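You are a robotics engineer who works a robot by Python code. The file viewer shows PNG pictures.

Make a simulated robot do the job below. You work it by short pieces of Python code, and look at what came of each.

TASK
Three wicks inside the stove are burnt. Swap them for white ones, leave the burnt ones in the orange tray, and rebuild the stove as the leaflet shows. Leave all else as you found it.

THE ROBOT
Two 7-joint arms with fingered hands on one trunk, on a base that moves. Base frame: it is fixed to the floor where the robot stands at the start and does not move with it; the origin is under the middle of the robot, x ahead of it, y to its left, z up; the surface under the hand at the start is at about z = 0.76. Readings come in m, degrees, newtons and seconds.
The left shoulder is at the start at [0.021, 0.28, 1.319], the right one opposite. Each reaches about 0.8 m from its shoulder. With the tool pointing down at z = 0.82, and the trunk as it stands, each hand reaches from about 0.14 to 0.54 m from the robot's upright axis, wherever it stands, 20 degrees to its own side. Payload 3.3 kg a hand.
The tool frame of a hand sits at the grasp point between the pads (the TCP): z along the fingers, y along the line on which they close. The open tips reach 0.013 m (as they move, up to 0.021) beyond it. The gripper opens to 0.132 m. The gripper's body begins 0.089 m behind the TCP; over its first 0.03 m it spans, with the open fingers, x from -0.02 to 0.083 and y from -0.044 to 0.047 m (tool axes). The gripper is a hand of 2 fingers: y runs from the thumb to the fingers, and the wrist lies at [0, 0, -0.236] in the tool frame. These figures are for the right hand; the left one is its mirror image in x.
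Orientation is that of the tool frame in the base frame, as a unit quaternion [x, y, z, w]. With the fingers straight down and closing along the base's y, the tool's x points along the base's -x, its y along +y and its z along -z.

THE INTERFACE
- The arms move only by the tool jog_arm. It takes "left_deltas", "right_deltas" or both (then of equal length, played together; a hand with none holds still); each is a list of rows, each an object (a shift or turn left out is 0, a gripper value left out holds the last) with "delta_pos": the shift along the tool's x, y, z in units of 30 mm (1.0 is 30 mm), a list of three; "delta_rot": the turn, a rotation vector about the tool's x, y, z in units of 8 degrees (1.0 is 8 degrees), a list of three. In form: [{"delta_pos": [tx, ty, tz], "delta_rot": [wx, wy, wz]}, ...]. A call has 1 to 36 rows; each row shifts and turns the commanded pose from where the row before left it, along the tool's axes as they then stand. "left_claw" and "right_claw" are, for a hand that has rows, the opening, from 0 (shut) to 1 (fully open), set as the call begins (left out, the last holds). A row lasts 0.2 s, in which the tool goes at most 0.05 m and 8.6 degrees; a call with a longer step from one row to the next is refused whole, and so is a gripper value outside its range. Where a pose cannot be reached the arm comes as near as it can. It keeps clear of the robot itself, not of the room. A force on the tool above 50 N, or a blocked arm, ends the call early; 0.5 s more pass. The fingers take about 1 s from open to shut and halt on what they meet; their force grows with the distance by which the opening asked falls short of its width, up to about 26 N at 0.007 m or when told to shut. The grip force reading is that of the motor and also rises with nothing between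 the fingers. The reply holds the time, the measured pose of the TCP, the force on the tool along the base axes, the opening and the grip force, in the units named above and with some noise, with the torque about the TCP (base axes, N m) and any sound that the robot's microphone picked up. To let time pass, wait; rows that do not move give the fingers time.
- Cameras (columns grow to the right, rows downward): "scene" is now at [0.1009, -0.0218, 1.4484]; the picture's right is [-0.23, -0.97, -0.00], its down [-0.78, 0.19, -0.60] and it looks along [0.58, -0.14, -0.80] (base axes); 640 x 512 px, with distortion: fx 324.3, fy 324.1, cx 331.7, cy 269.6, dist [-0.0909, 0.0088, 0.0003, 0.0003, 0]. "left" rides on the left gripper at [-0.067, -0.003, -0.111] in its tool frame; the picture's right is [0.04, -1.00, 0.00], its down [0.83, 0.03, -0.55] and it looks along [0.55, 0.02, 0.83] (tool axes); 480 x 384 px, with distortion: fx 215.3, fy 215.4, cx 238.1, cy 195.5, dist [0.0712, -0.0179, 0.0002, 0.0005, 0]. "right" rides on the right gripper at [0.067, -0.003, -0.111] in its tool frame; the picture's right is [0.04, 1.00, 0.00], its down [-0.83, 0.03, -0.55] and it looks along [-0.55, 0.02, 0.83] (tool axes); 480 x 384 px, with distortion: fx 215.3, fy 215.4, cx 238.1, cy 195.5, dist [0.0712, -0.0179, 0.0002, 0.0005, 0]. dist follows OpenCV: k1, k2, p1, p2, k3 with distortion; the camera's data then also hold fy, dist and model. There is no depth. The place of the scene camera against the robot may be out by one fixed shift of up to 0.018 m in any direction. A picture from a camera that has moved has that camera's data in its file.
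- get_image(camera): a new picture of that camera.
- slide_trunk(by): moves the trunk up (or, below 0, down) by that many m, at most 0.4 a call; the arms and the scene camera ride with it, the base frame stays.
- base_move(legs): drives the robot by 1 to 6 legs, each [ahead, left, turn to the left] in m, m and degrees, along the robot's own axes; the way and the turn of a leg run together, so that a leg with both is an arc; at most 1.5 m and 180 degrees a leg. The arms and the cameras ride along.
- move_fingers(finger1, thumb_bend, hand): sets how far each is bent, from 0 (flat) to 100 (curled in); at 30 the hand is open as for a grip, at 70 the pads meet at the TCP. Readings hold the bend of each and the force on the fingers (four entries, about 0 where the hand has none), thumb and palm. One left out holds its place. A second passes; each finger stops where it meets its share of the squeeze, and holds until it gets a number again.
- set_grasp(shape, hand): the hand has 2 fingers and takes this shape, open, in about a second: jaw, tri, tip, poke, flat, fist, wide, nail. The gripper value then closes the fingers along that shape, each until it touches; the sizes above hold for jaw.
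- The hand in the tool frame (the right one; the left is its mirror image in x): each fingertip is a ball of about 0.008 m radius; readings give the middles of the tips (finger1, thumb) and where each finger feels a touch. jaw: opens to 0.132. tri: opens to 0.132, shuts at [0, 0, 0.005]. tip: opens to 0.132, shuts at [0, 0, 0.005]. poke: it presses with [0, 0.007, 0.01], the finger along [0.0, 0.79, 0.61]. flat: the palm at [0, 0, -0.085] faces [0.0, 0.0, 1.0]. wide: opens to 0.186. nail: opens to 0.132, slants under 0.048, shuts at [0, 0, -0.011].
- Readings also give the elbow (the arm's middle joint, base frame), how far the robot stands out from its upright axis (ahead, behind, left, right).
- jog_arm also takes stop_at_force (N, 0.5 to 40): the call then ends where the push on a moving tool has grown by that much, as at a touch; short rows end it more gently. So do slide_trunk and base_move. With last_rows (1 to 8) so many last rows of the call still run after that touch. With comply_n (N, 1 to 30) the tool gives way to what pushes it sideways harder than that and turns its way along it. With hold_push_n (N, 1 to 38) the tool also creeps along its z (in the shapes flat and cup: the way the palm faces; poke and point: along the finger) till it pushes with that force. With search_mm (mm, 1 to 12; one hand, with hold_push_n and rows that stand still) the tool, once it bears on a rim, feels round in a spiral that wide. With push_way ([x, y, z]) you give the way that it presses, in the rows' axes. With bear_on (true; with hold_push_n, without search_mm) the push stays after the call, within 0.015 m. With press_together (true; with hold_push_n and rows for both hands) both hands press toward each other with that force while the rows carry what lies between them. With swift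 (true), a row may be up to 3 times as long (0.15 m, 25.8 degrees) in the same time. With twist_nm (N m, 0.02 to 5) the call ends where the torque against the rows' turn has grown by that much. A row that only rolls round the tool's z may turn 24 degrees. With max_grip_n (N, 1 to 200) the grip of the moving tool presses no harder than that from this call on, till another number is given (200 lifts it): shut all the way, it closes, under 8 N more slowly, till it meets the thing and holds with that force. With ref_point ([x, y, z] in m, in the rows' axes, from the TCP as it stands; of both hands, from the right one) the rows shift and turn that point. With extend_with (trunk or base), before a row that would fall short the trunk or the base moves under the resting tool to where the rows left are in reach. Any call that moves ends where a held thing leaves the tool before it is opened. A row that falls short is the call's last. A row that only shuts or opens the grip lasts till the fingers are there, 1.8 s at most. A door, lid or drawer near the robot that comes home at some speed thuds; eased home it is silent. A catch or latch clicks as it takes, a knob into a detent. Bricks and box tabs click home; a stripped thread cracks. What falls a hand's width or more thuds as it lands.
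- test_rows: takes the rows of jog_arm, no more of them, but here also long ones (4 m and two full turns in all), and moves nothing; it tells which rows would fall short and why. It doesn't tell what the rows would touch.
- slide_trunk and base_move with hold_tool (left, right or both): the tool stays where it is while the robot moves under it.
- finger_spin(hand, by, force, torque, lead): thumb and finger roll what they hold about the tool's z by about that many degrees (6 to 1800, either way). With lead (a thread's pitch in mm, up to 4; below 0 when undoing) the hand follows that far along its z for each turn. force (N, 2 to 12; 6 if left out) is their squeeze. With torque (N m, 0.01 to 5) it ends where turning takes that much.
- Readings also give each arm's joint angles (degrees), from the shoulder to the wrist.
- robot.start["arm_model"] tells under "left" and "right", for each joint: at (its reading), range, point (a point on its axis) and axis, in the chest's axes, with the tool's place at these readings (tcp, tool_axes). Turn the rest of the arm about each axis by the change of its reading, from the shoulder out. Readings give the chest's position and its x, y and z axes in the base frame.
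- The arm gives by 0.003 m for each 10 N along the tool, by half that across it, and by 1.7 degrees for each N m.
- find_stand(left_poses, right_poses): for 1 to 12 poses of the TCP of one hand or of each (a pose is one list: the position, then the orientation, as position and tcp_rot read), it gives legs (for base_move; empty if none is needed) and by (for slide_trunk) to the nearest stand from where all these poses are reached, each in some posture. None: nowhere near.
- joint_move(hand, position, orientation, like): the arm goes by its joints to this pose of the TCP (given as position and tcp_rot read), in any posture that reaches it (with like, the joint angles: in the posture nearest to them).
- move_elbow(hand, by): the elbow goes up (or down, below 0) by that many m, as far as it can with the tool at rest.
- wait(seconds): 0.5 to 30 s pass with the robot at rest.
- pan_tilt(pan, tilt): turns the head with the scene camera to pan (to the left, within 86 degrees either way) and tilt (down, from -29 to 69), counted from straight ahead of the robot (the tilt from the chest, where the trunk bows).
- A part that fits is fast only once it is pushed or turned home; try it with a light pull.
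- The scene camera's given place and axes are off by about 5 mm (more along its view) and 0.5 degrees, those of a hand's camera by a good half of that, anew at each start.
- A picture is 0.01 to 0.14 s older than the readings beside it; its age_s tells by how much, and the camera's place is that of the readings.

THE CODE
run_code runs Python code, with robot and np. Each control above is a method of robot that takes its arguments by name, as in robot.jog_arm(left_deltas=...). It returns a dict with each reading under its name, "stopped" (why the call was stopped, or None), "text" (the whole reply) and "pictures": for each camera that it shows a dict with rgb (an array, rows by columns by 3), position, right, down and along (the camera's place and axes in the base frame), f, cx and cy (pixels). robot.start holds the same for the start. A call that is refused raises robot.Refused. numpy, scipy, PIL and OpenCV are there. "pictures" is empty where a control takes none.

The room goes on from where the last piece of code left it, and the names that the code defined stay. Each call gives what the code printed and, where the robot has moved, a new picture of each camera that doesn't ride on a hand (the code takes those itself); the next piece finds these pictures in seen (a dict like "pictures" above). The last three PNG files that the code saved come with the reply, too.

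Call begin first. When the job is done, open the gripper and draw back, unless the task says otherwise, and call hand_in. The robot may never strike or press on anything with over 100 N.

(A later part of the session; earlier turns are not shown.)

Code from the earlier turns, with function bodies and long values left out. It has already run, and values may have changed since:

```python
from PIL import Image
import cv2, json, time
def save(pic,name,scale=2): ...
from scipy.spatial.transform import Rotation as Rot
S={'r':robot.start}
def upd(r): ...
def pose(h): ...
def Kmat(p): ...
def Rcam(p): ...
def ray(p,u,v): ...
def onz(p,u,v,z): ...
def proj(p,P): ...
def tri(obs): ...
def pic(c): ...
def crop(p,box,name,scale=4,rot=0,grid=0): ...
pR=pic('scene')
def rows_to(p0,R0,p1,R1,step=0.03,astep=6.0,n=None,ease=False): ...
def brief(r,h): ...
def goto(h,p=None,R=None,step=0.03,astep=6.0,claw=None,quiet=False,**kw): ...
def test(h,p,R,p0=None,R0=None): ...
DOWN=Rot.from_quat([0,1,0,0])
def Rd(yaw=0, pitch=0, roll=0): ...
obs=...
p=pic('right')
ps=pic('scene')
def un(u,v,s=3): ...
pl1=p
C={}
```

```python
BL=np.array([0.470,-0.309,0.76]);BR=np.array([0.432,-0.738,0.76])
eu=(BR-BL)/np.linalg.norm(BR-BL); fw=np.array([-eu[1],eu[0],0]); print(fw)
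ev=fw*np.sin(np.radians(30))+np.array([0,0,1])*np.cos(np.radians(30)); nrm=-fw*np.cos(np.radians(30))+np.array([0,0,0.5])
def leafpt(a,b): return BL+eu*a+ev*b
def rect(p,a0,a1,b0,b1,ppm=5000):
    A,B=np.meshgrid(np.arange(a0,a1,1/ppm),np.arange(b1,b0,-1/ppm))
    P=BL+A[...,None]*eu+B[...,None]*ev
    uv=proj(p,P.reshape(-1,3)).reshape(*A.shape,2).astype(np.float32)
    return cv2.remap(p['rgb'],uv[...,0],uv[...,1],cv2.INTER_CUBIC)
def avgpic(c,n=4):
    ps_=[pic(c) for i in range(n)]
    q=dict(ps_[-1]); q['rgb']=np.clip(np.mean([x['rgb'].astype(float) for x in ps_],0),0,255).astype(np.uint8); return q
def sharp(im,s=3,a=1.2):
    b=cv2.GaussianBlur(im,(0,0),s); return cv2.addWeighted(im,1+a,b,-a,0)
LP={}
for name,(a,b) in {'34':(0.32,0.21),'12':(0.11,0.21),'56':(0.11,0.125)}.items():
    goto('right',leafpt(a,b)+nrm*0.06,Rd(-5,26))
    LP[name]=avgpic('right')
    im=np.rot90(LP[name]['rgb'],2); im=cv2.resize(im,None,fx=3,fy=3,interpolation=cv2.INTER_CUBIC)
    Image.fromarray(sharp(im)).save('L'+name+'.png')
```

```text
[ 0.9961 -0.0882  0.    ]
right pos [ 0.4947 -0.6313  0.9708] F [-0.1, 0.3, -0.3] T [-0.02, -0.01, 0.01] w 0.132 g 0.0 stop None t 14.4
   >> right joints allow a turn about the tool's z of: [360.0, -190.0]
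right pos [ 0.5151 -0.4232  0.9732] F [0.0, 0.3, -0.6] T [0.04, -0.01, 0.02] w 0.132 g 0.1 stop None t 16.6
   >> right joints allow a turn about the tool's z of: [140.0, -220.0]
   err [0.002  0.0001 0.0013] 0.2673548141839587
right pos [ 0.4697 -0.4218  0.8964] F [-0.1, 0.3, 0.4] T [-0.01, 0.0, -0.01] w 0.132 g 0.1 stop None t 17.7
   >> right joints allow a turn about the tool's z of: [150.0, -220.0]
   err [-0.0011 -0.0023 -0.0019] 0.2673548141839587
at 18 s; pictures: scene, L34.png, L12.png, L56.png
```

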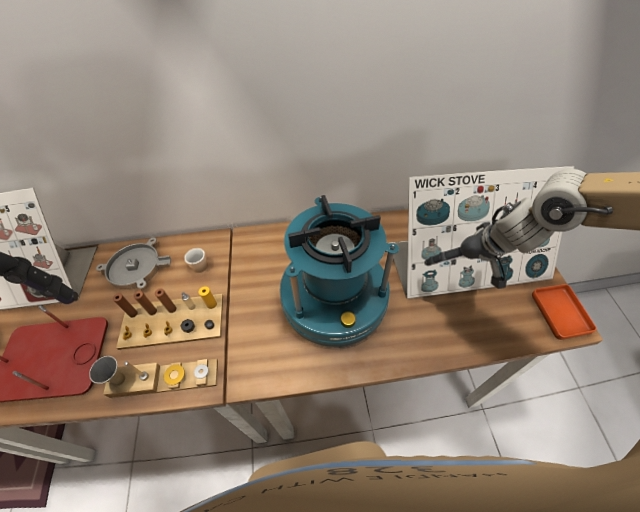

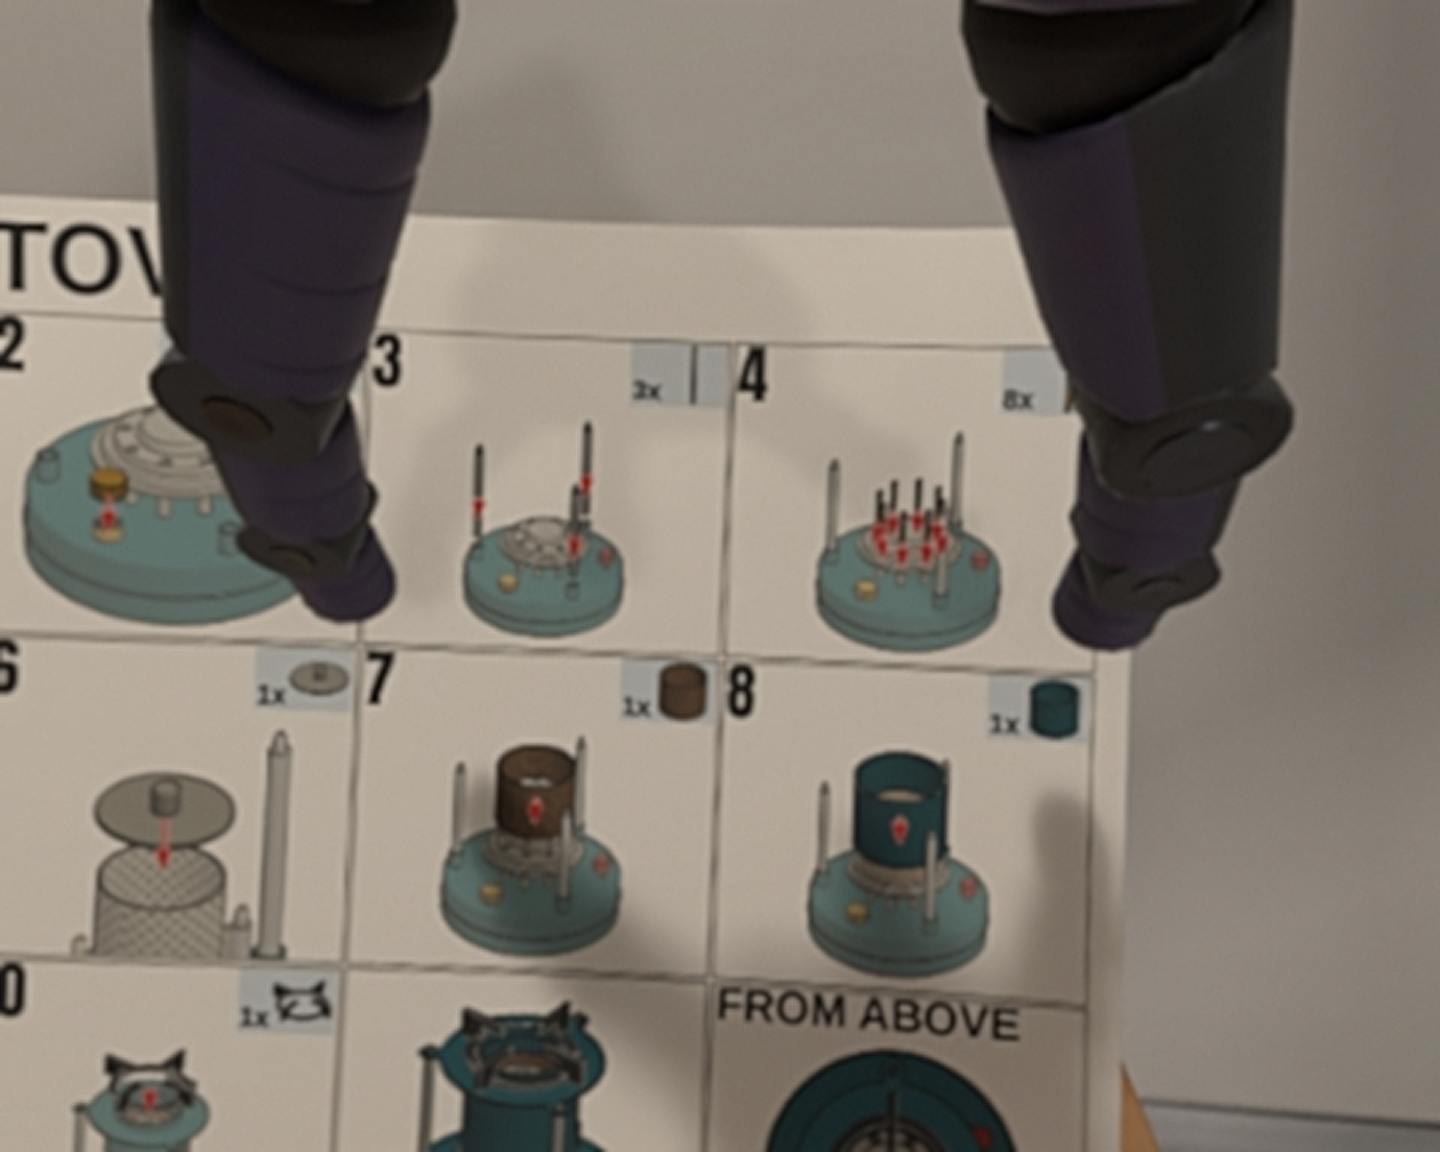

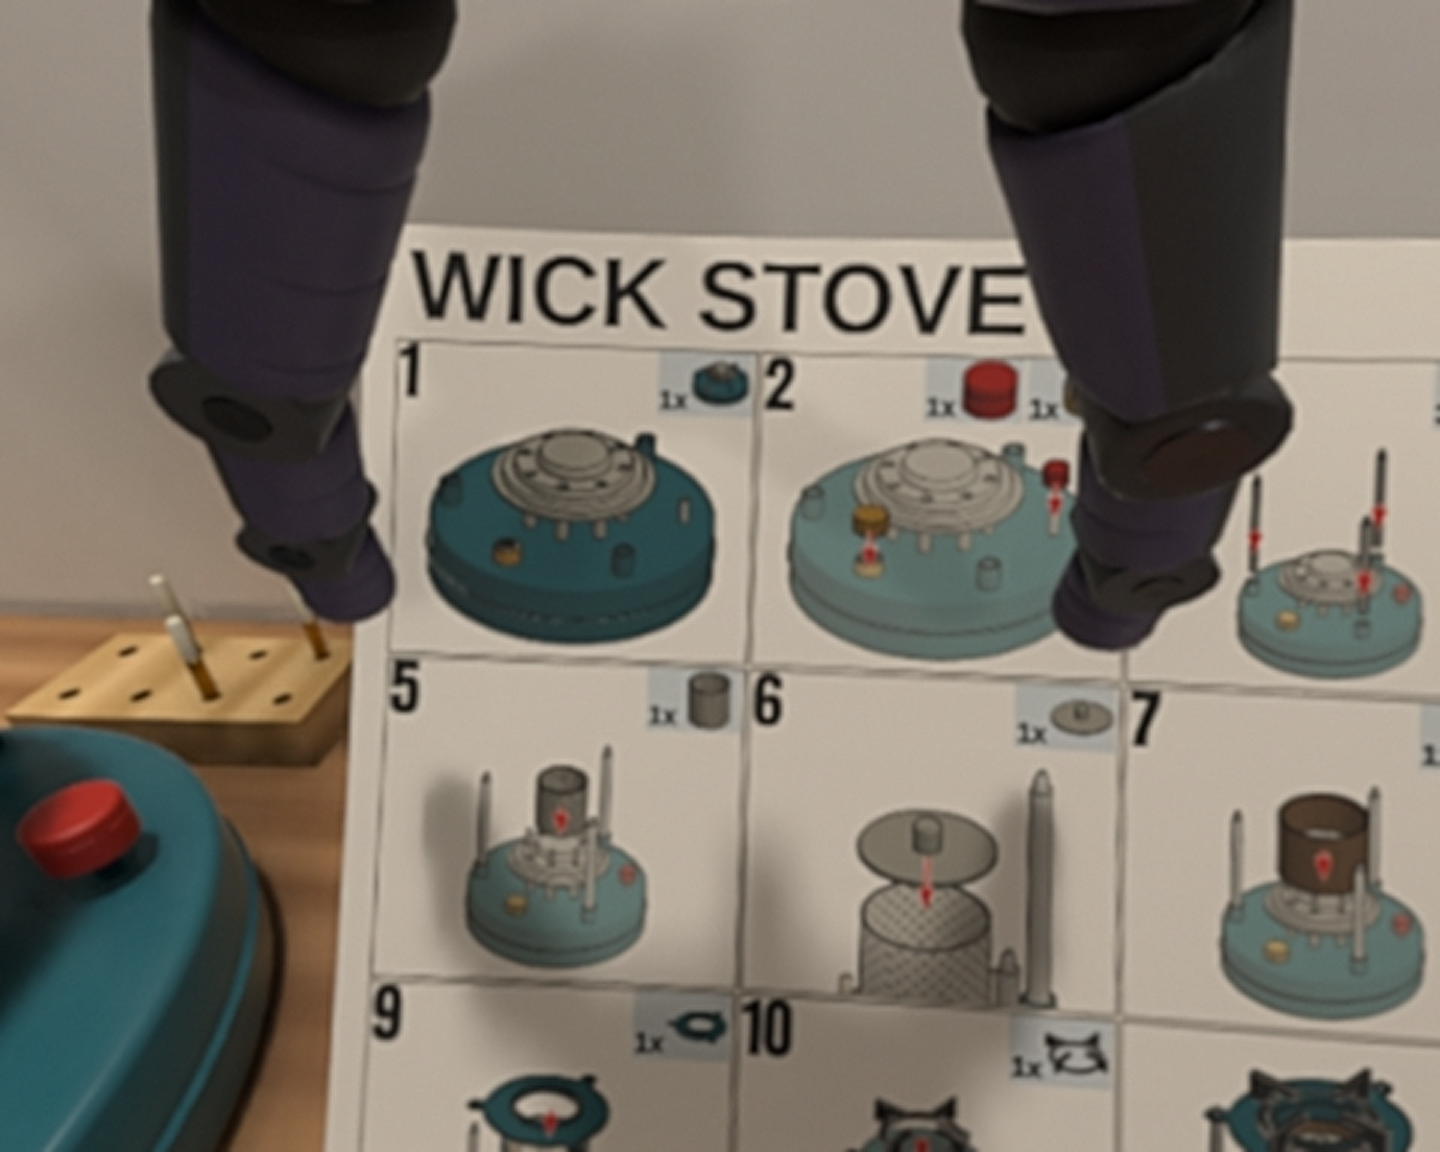

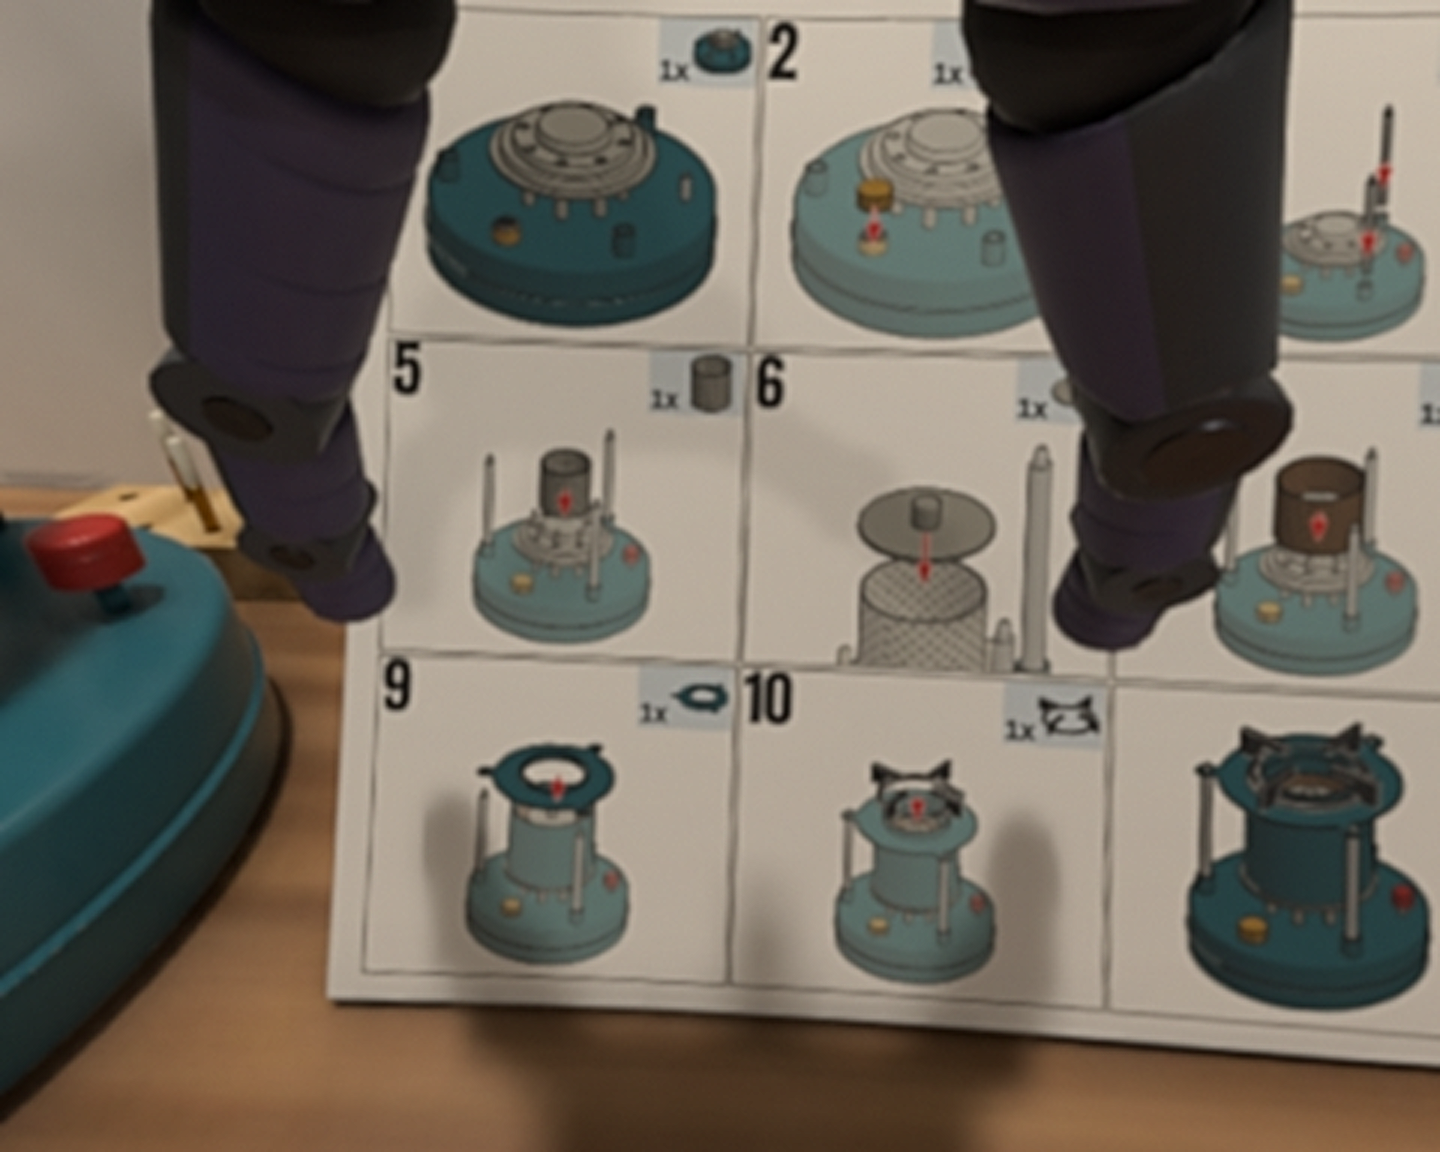

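```python
for name,(a,b) in {'fin':(0.32,0.075),'4':(0.375,0.215)}.items():
    goto('right',leafpt(a,b)+nrm*0.045,Rd(-5,26))
    LP[name]=avgpic('right')
    im=np.rot90(LP[name]['rgb'],2)[70:330,100:400]; im=cv2.resize(im,None,fx=4,fy=4,interpolation=cv2.INTER_CUBIC)
    Image.fromarray(sharp(im,4)).save('L'+name+'.png')
goto('right',[0.45,-0.55,1.13],Rd(-5,10))
```

```text
right pos [ 0.4402 -0.6281  0.8471] F [-0.6, 0.5, -0.7] T [-0.02, 0.0, -0.02] w 0.132 g 0.2 stop None t 19.8
   >> right joints allow a turn about the tool's z of: [360.0, -200.0]
right pos [ 0.5015 -0.6825  0.9617] F [0.2, 0.3, -0.6] T [-0.02, -0.01, 0.05] w 0.132 g 0.0 stop None t 21.6
   >> right hand out of reach, approached as far as the arm can: row 6 (row 6: joint 3 at its end (1 is at the shoulder); short by 0.01 m and 0.0 degrees) | right joints allow a turn about the tool's z of: [140.0, -210.0]
   err [-0.0037  0.0061 -0.007 ] 0.42443417566409714
right pos [ 0.4503 -0.5488  1.1309] F [-0.5, -0.2, -0.1] T [0.02, 0.0, 0.05] w 0.132 g 0.1 stop None t 23.7
   >> right joints allow a turn about the tool's z of: [160.0, -190.0]
at 24 s; pictures: scene, Lfin.png, L4.png
```

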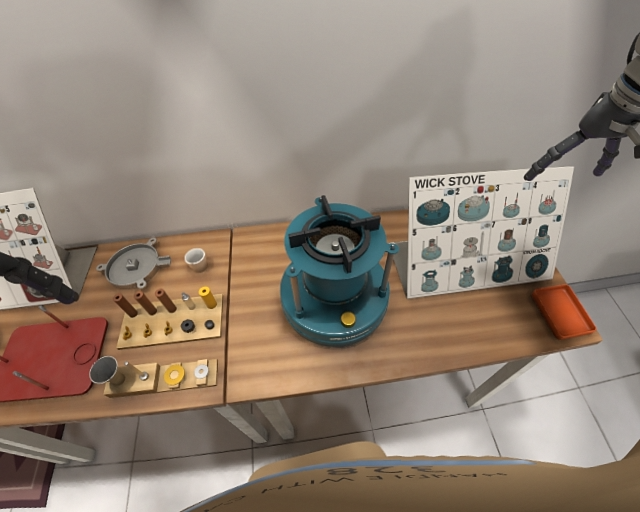

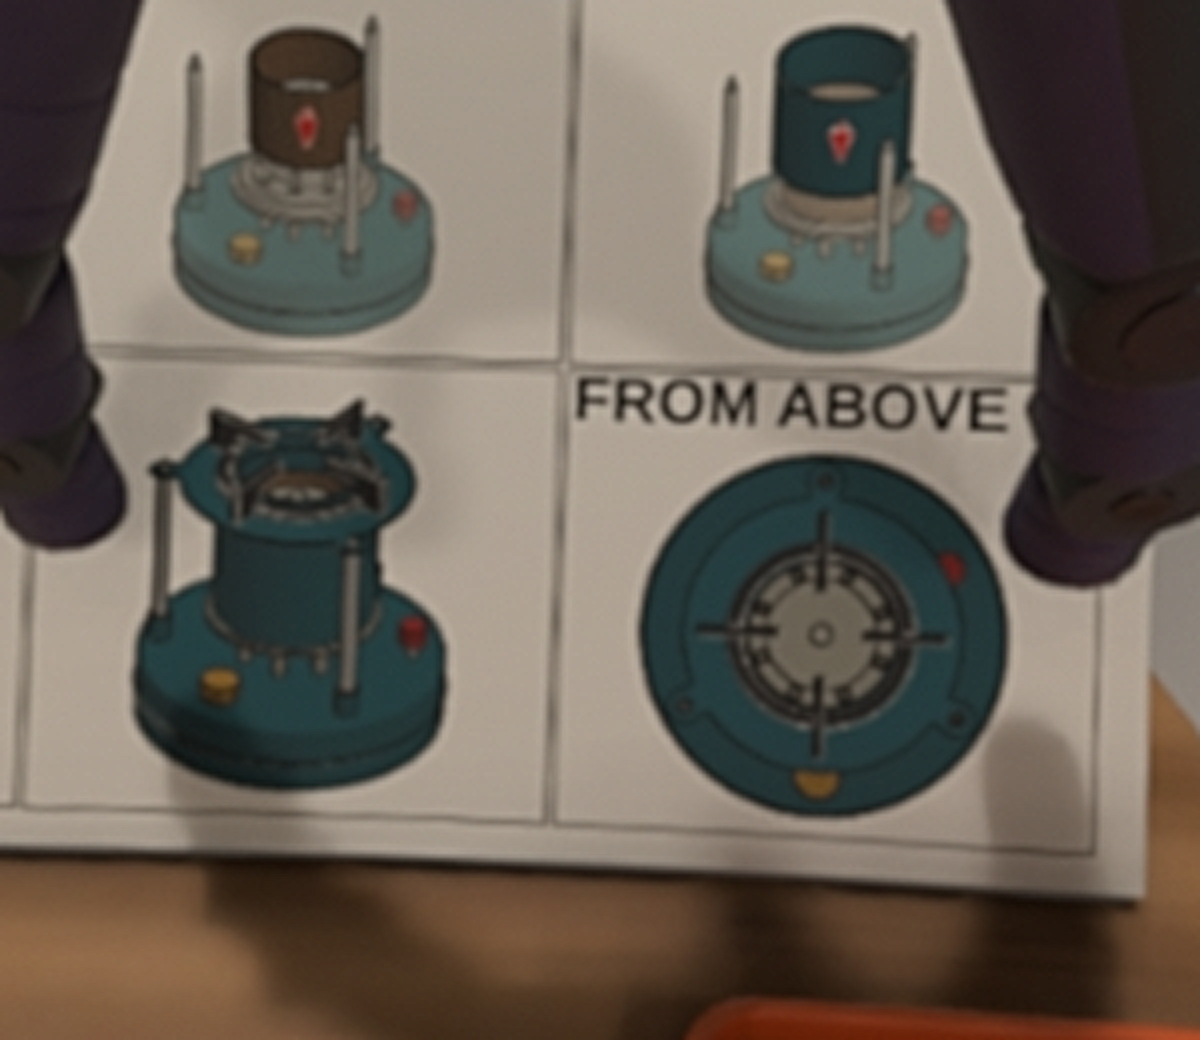

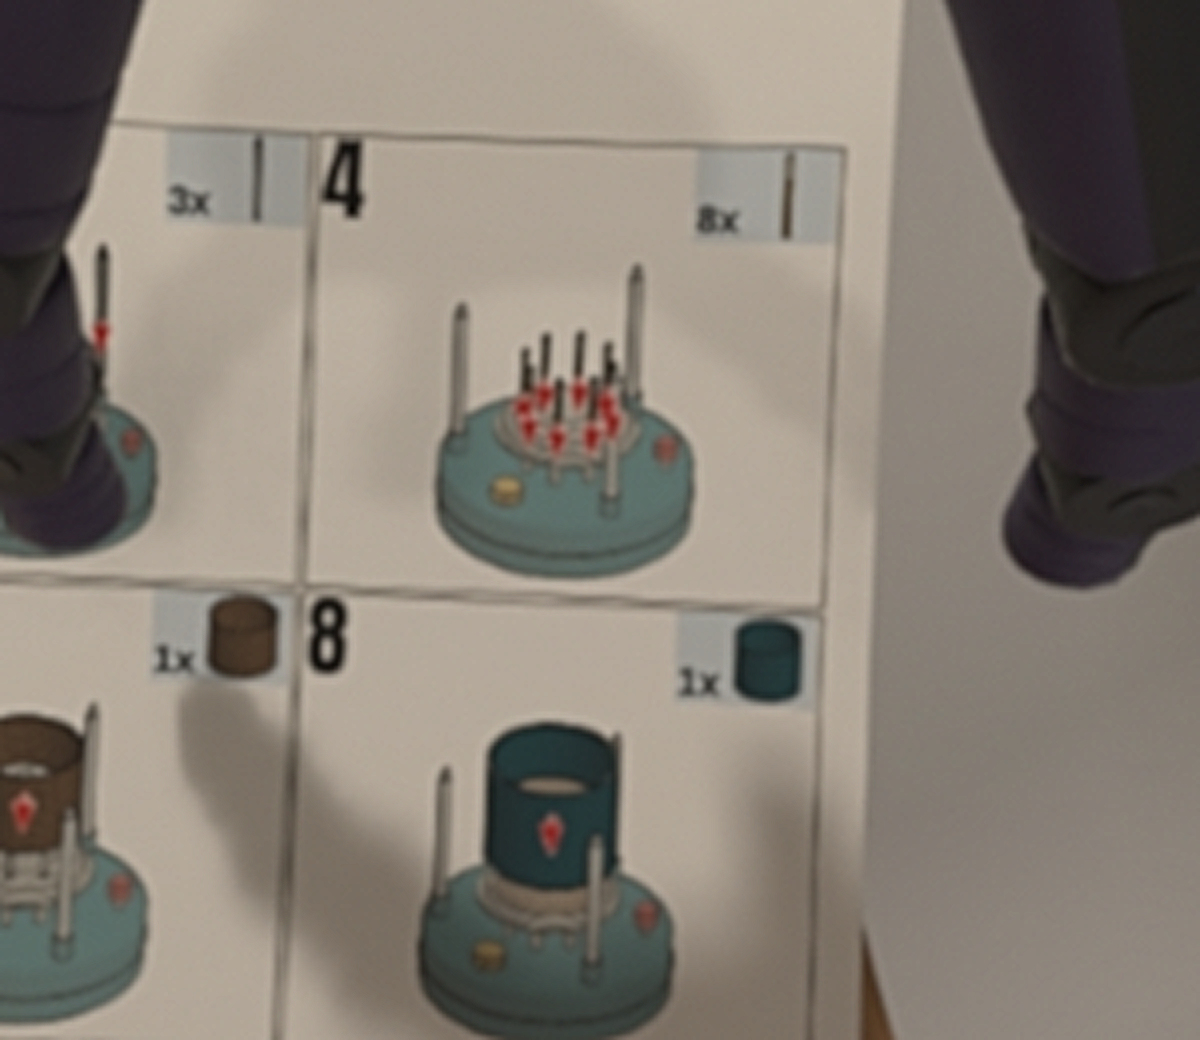

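```python
V={}
def shot(h,name,scale=3,n=3,flip=True):
    q=avgpic(h,n); V[name]=q
    im=q['rgb']
    if h!='scene' and flip: im=np.rot90(im,2)
    im=cv2.resize(im,None,fx=scale,fy=scale,interpolation=cv2.INTER_CUBIC)
    Image.fromarray(sharp(im,scale,0.8)).save(name+'.png'); return q
goto('right',[0.45,-0.25,1.15],Rd(0,0)); shot('right','s1')
goto('right',[0.50,-0.12,1.13],Rd(0,-15)); shot('right','s2')
goto('right',[0.52,-0.2,1.15],Rd(0,10)); shot('right','s3')
```

```text
right pos [ 0.4509 -0.2482  1.1511] F [-0.6, 1.0, 0.3] T [-0.02, -0.01, -0.01] w 0.132 g 0.0 stop None t 26.8
   >> right joints allow a turn about the tool's z of: [120.0, -240.0]
   err [0.0009 0.0018 0.0011] 0.6582711486713473
right pos [ 0.4782 -0.178   1.137 ] F [0.6, 0.1, -0.9] T [0.02, -0.01, 0.01] w 0.132 g 0.1 stop None t 28.6
   >> right hand out of reach, approached as far as the arm can: row 3 (row 3: joint 3 at its end (1 is at the shoulder); short by 0.01 m and 1.0 degrees) | right joints allow a turn about the tool's z of: [130.0, -220.0]
   err [-0.0218 -0.058   0.007 ] 6.858058293988183
right pos [ 0.5195 -0.2014  1.1515] F [0.3, 0.1, 0.1] T [0.01, 0.0, -0.03] w 0.132 g 0.1 stop None t 29.9
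   >> right joints allow a turn about the tool's z of: [120.0, -240.0]
   err [-0.0005 -0.0014  0.0015] 0.26723258231337516
at 30 s; pictures: scene, s1.png, s2.png, s3.png
```

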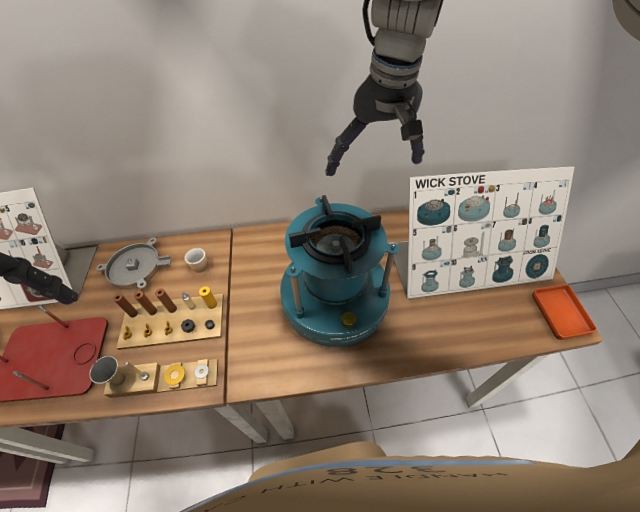

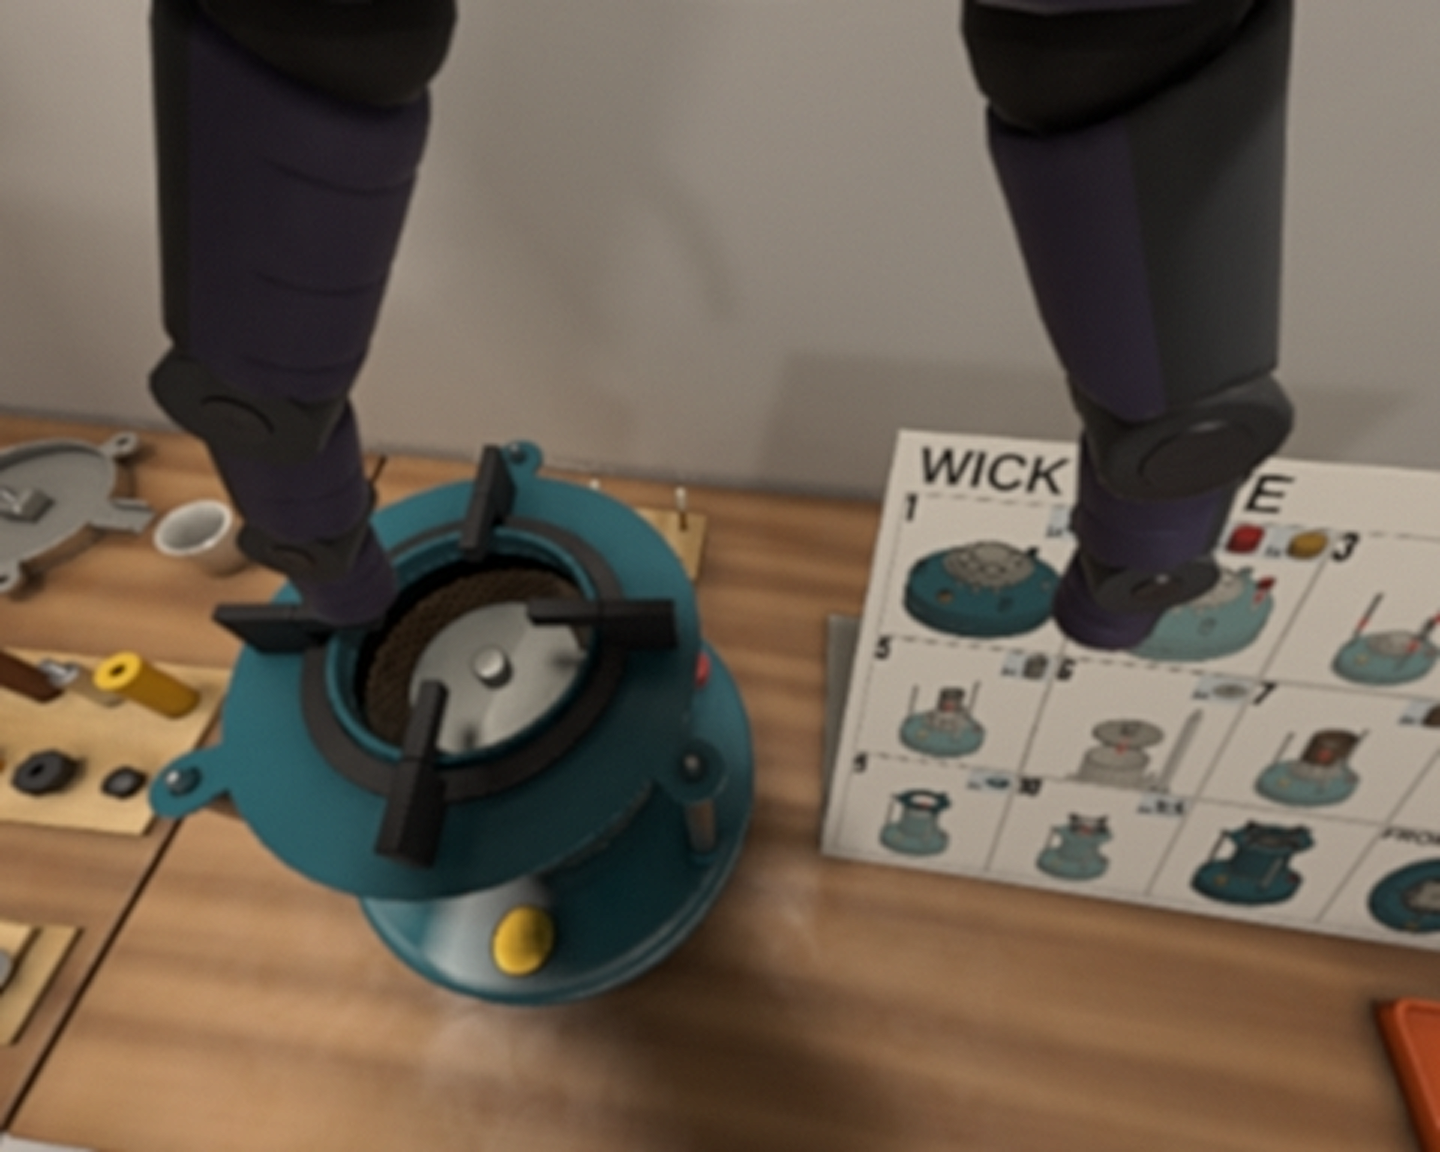

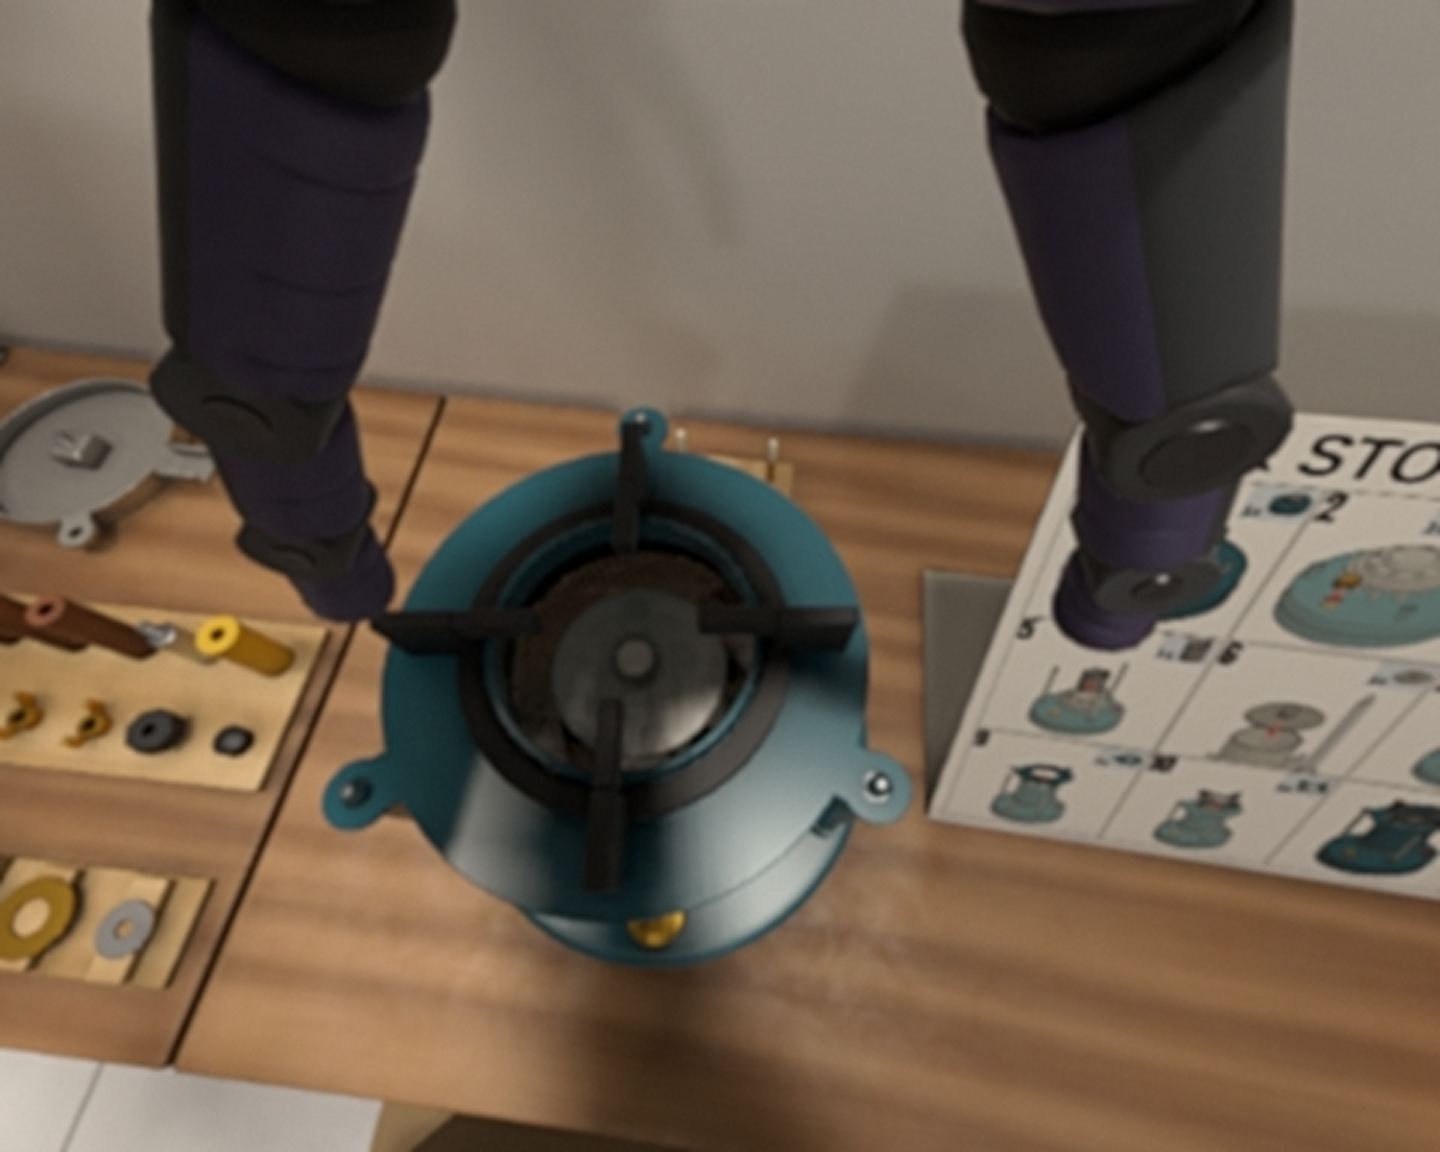

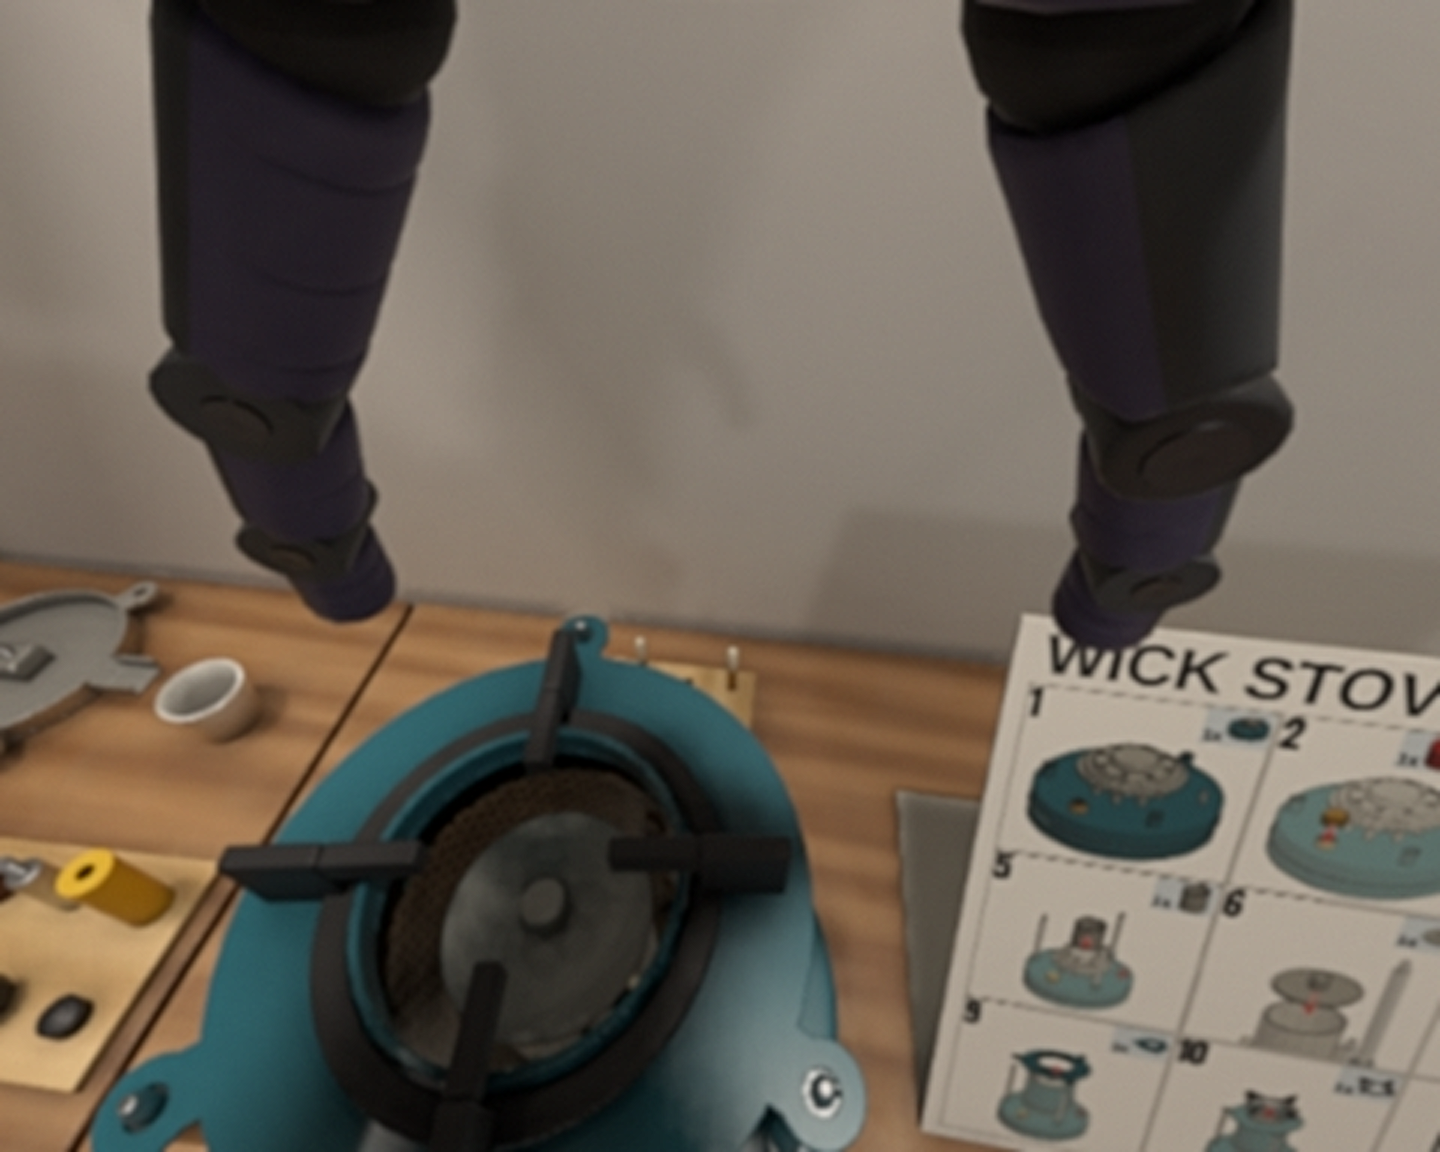

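```python
def un(u,v,s=3): return 479.5-(u+0.5)/s, 383.5-(v+0.5)/s
def T(label,*o):
    X,e=tri([(V[n],*un(u,v)) for n,u,v in o]); print(label,X,np.round(np.array(e)*1000,1)); return X
G={}
G['pL']=T('postL',('s1',173,778),('s2',349,795),('s3',128,1108))
G['pR']=T('postR',('s1',692,763),('s2',878,785),('s3',822,1090))
G['pB']=T('postB',('s1',516,452),('s2',640,418),('s3',580,630))
G['knob']=T('knob',('s1',488,662),('s2',633,657),('s3',541,903))
T('armL tip',('s1',216,608),('s2',373,621),('s3',222,858))
T('armR tip',('s1',673,603),('s2',855,615),('s3',790,850))
T('armB tip',('s1',491,447),('s2',633,425),('s3',563,631))
T('armF tip',('s1',397,857),('s2',600,888))
T('armL in',('s2',538,622),('s3',420,853))
T('armR in',('s1',530,605),('s2',700,614),('s3',612,850))
T('armB in',('s1',470,550),('s2',624,548),('s3',538,762))
T('armF in',('s1',431,683),('s2',610,702),('s3',488,963))
T('yellow',('s1',520,941),('s2',654,920))
T('wick a',('s1',594,483),('s2',681,433),('s3',640,641))
T('wick b',('s1',680,490),('s2',773,441),('s3',733,651))
T('rack corner',('s1',706,515),('s2',793,464),('s3',755,673))
T('leafTL',('s1',899,430),('s3',1024,615))
T('leafBL',('s1',823,852),('s2',931,816),('s3',922,1128))
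T('leaf foot',('s1',829,617),('s2',925,572),('s3',896,791))
T('seam back',('s1',383,459),('s2',443,398),('s3',412,606))
c=(G['pL']+G['pR']+G['pB'])/3; print(c,[np.linalg.norm((G[k]-c)[:2]) for k in ['pL','pR','pB']],[np.degrees(np.arctan2(*(G[k]-c)[1::-1])) for k in ['pL','pR','pB']])
print(S['r']['right_joint angles'],S['r']['right_elbow'])
```

```text
postL [ 0.4476 -0.046   1.0103] [0.2 0.4 0.4]
postR [ 0.4576 -0.2355  1.0056] [0.8 0.6 0.5]
postB [ 0.6237 -0.1307  1.0002] [0.1 1.5 1.5]
knob [ 0.5094 -0.1362  0.9806] [0.2 0.7 0.9]
armL tip [ 0.5025 -0.0535  1.0393] [0.7 0.8 0.7]
armR tip [ 0.5123 -0.2256  1.0346] [1.1 1.  1.1]
armB tip [ 0.5937 -0.1351  1.036 ] [0.3 0.2 0.3]
armF tip [ 0.4205 -0.1402  1.0218] [0.1 0.1]
armL in [ 0.5088 -0.1061  1.0262] [0.4 0.4]
armR in [ 0.5102 -0.1687  1.0342] [0.6 0.9 1.3]
armB in [ 0.5399 -0.1363  1.029 ] [0.3 0.6 0.8]
armF in [ 0.478  -0.1383  1.0315] [0.3 0.4 0.7]
yellow [ 0.4048 -0.1427  0.8619] [1.2 1.2]
wick a [ 0.7268 -0.1334  0.8533] [0.2 0.6 0.8]
wick b [ 0.7214 -0.204   0.8534] [0.5 0.9 1.3]
rack corner [ 0.7383 -0.2232  0.7996] [0.1 0.3 0.4]
leafTL [ 0.6126 -0.3275  1.035 ] [0. 0.]
leafBL [ 0.4686 -0.3172  0.7734] [0.5 0.7 0.5]
leaf foot [ 0.6584 -0.3341  0.7648] [1.  0.7 1.1]
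seam back [0.8268 0.1077 0.7616] [1.2 0.7 1.4]
[ 0.5096 -0.1374  1.0054] [np.float64(0.11052785223383911), np.float64(0.11105713602157075), np.float64(0.1142942829009851)] [np.float64(124.17870237305648), np.float64(-117.92309116101762), np.float64(3.355117107895971)]
[121.8, 10.9, -123.7, 70.2, -69.0, 29.2, 58.6] [0.2793, -0.3099, 1.4635]
at 30 s; pictures: none, as the robot has not moved
```

```python
goto('right',[0.36,-0.42,1.17],Rd(0,0))
goto('left',[0.33,0.25,1.10],Rd(35,0)); shot('left','b1',flip=False,scale=2)
goto('left',[0.36,0.12,1.15],Rd(10,0)); shot('left','b2',flip=False,scale=2)
goto('left',[0.25,0.33,1.05],Rd(70,0)); shot('left','b3',flip=False,scale=2)
print(S['r']['stands out'])
```

```text
right pos [ 0.3574 -0.4216  1.17  ] F [0.6, 1.1, -0.2] T [-0.01, -0.04, 0.0] w 0.132 g 0.1 stop None t 32.4
   >> right joints allow a turn about the tool's z of: [130.0, -210.0]
   err [-0.0026 -0.0016  0.    ] 0.19847820387380002
left pos [0.3303 0.2492 1.0987] F [-0.5, 0.0, -0.2] T [0.01, 0.01, 0.01] w 0.1319 g 0.1 stop None t 34.6
   >> left joints allow a turn about the tool's z of: [110.0, -230.0]
left pos [0.3594 0.1195 1.152 ] F [-0.4, 0.3, -0.5] T [-0.01, 0.01, 0.03] w 0.1319 g 0.1 stop None t 36.2
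   >> left joints allow a turn about the tool's z of: [100.0, -250.0]
   err [-0.0006 -0.0005  0.002 ] 0.3328801318741721
left pos [0.2517 0.3311 1.0491] F [-0.3, 0.2, 0.8] T [0.0, -0.01, 0.01] w 0.1319 g 0.0 stop None t 39.3
   >> left joints allow a turn about the tool's z of: [140.0, -200.0]
   err [ 0.0017  0.0011 -0.0009] 0.37851323191201913
[0.406, 0.28, 0.58, 0.567]
at 39 s; pictures: scene, b1.png, b2.png, b3.png
```

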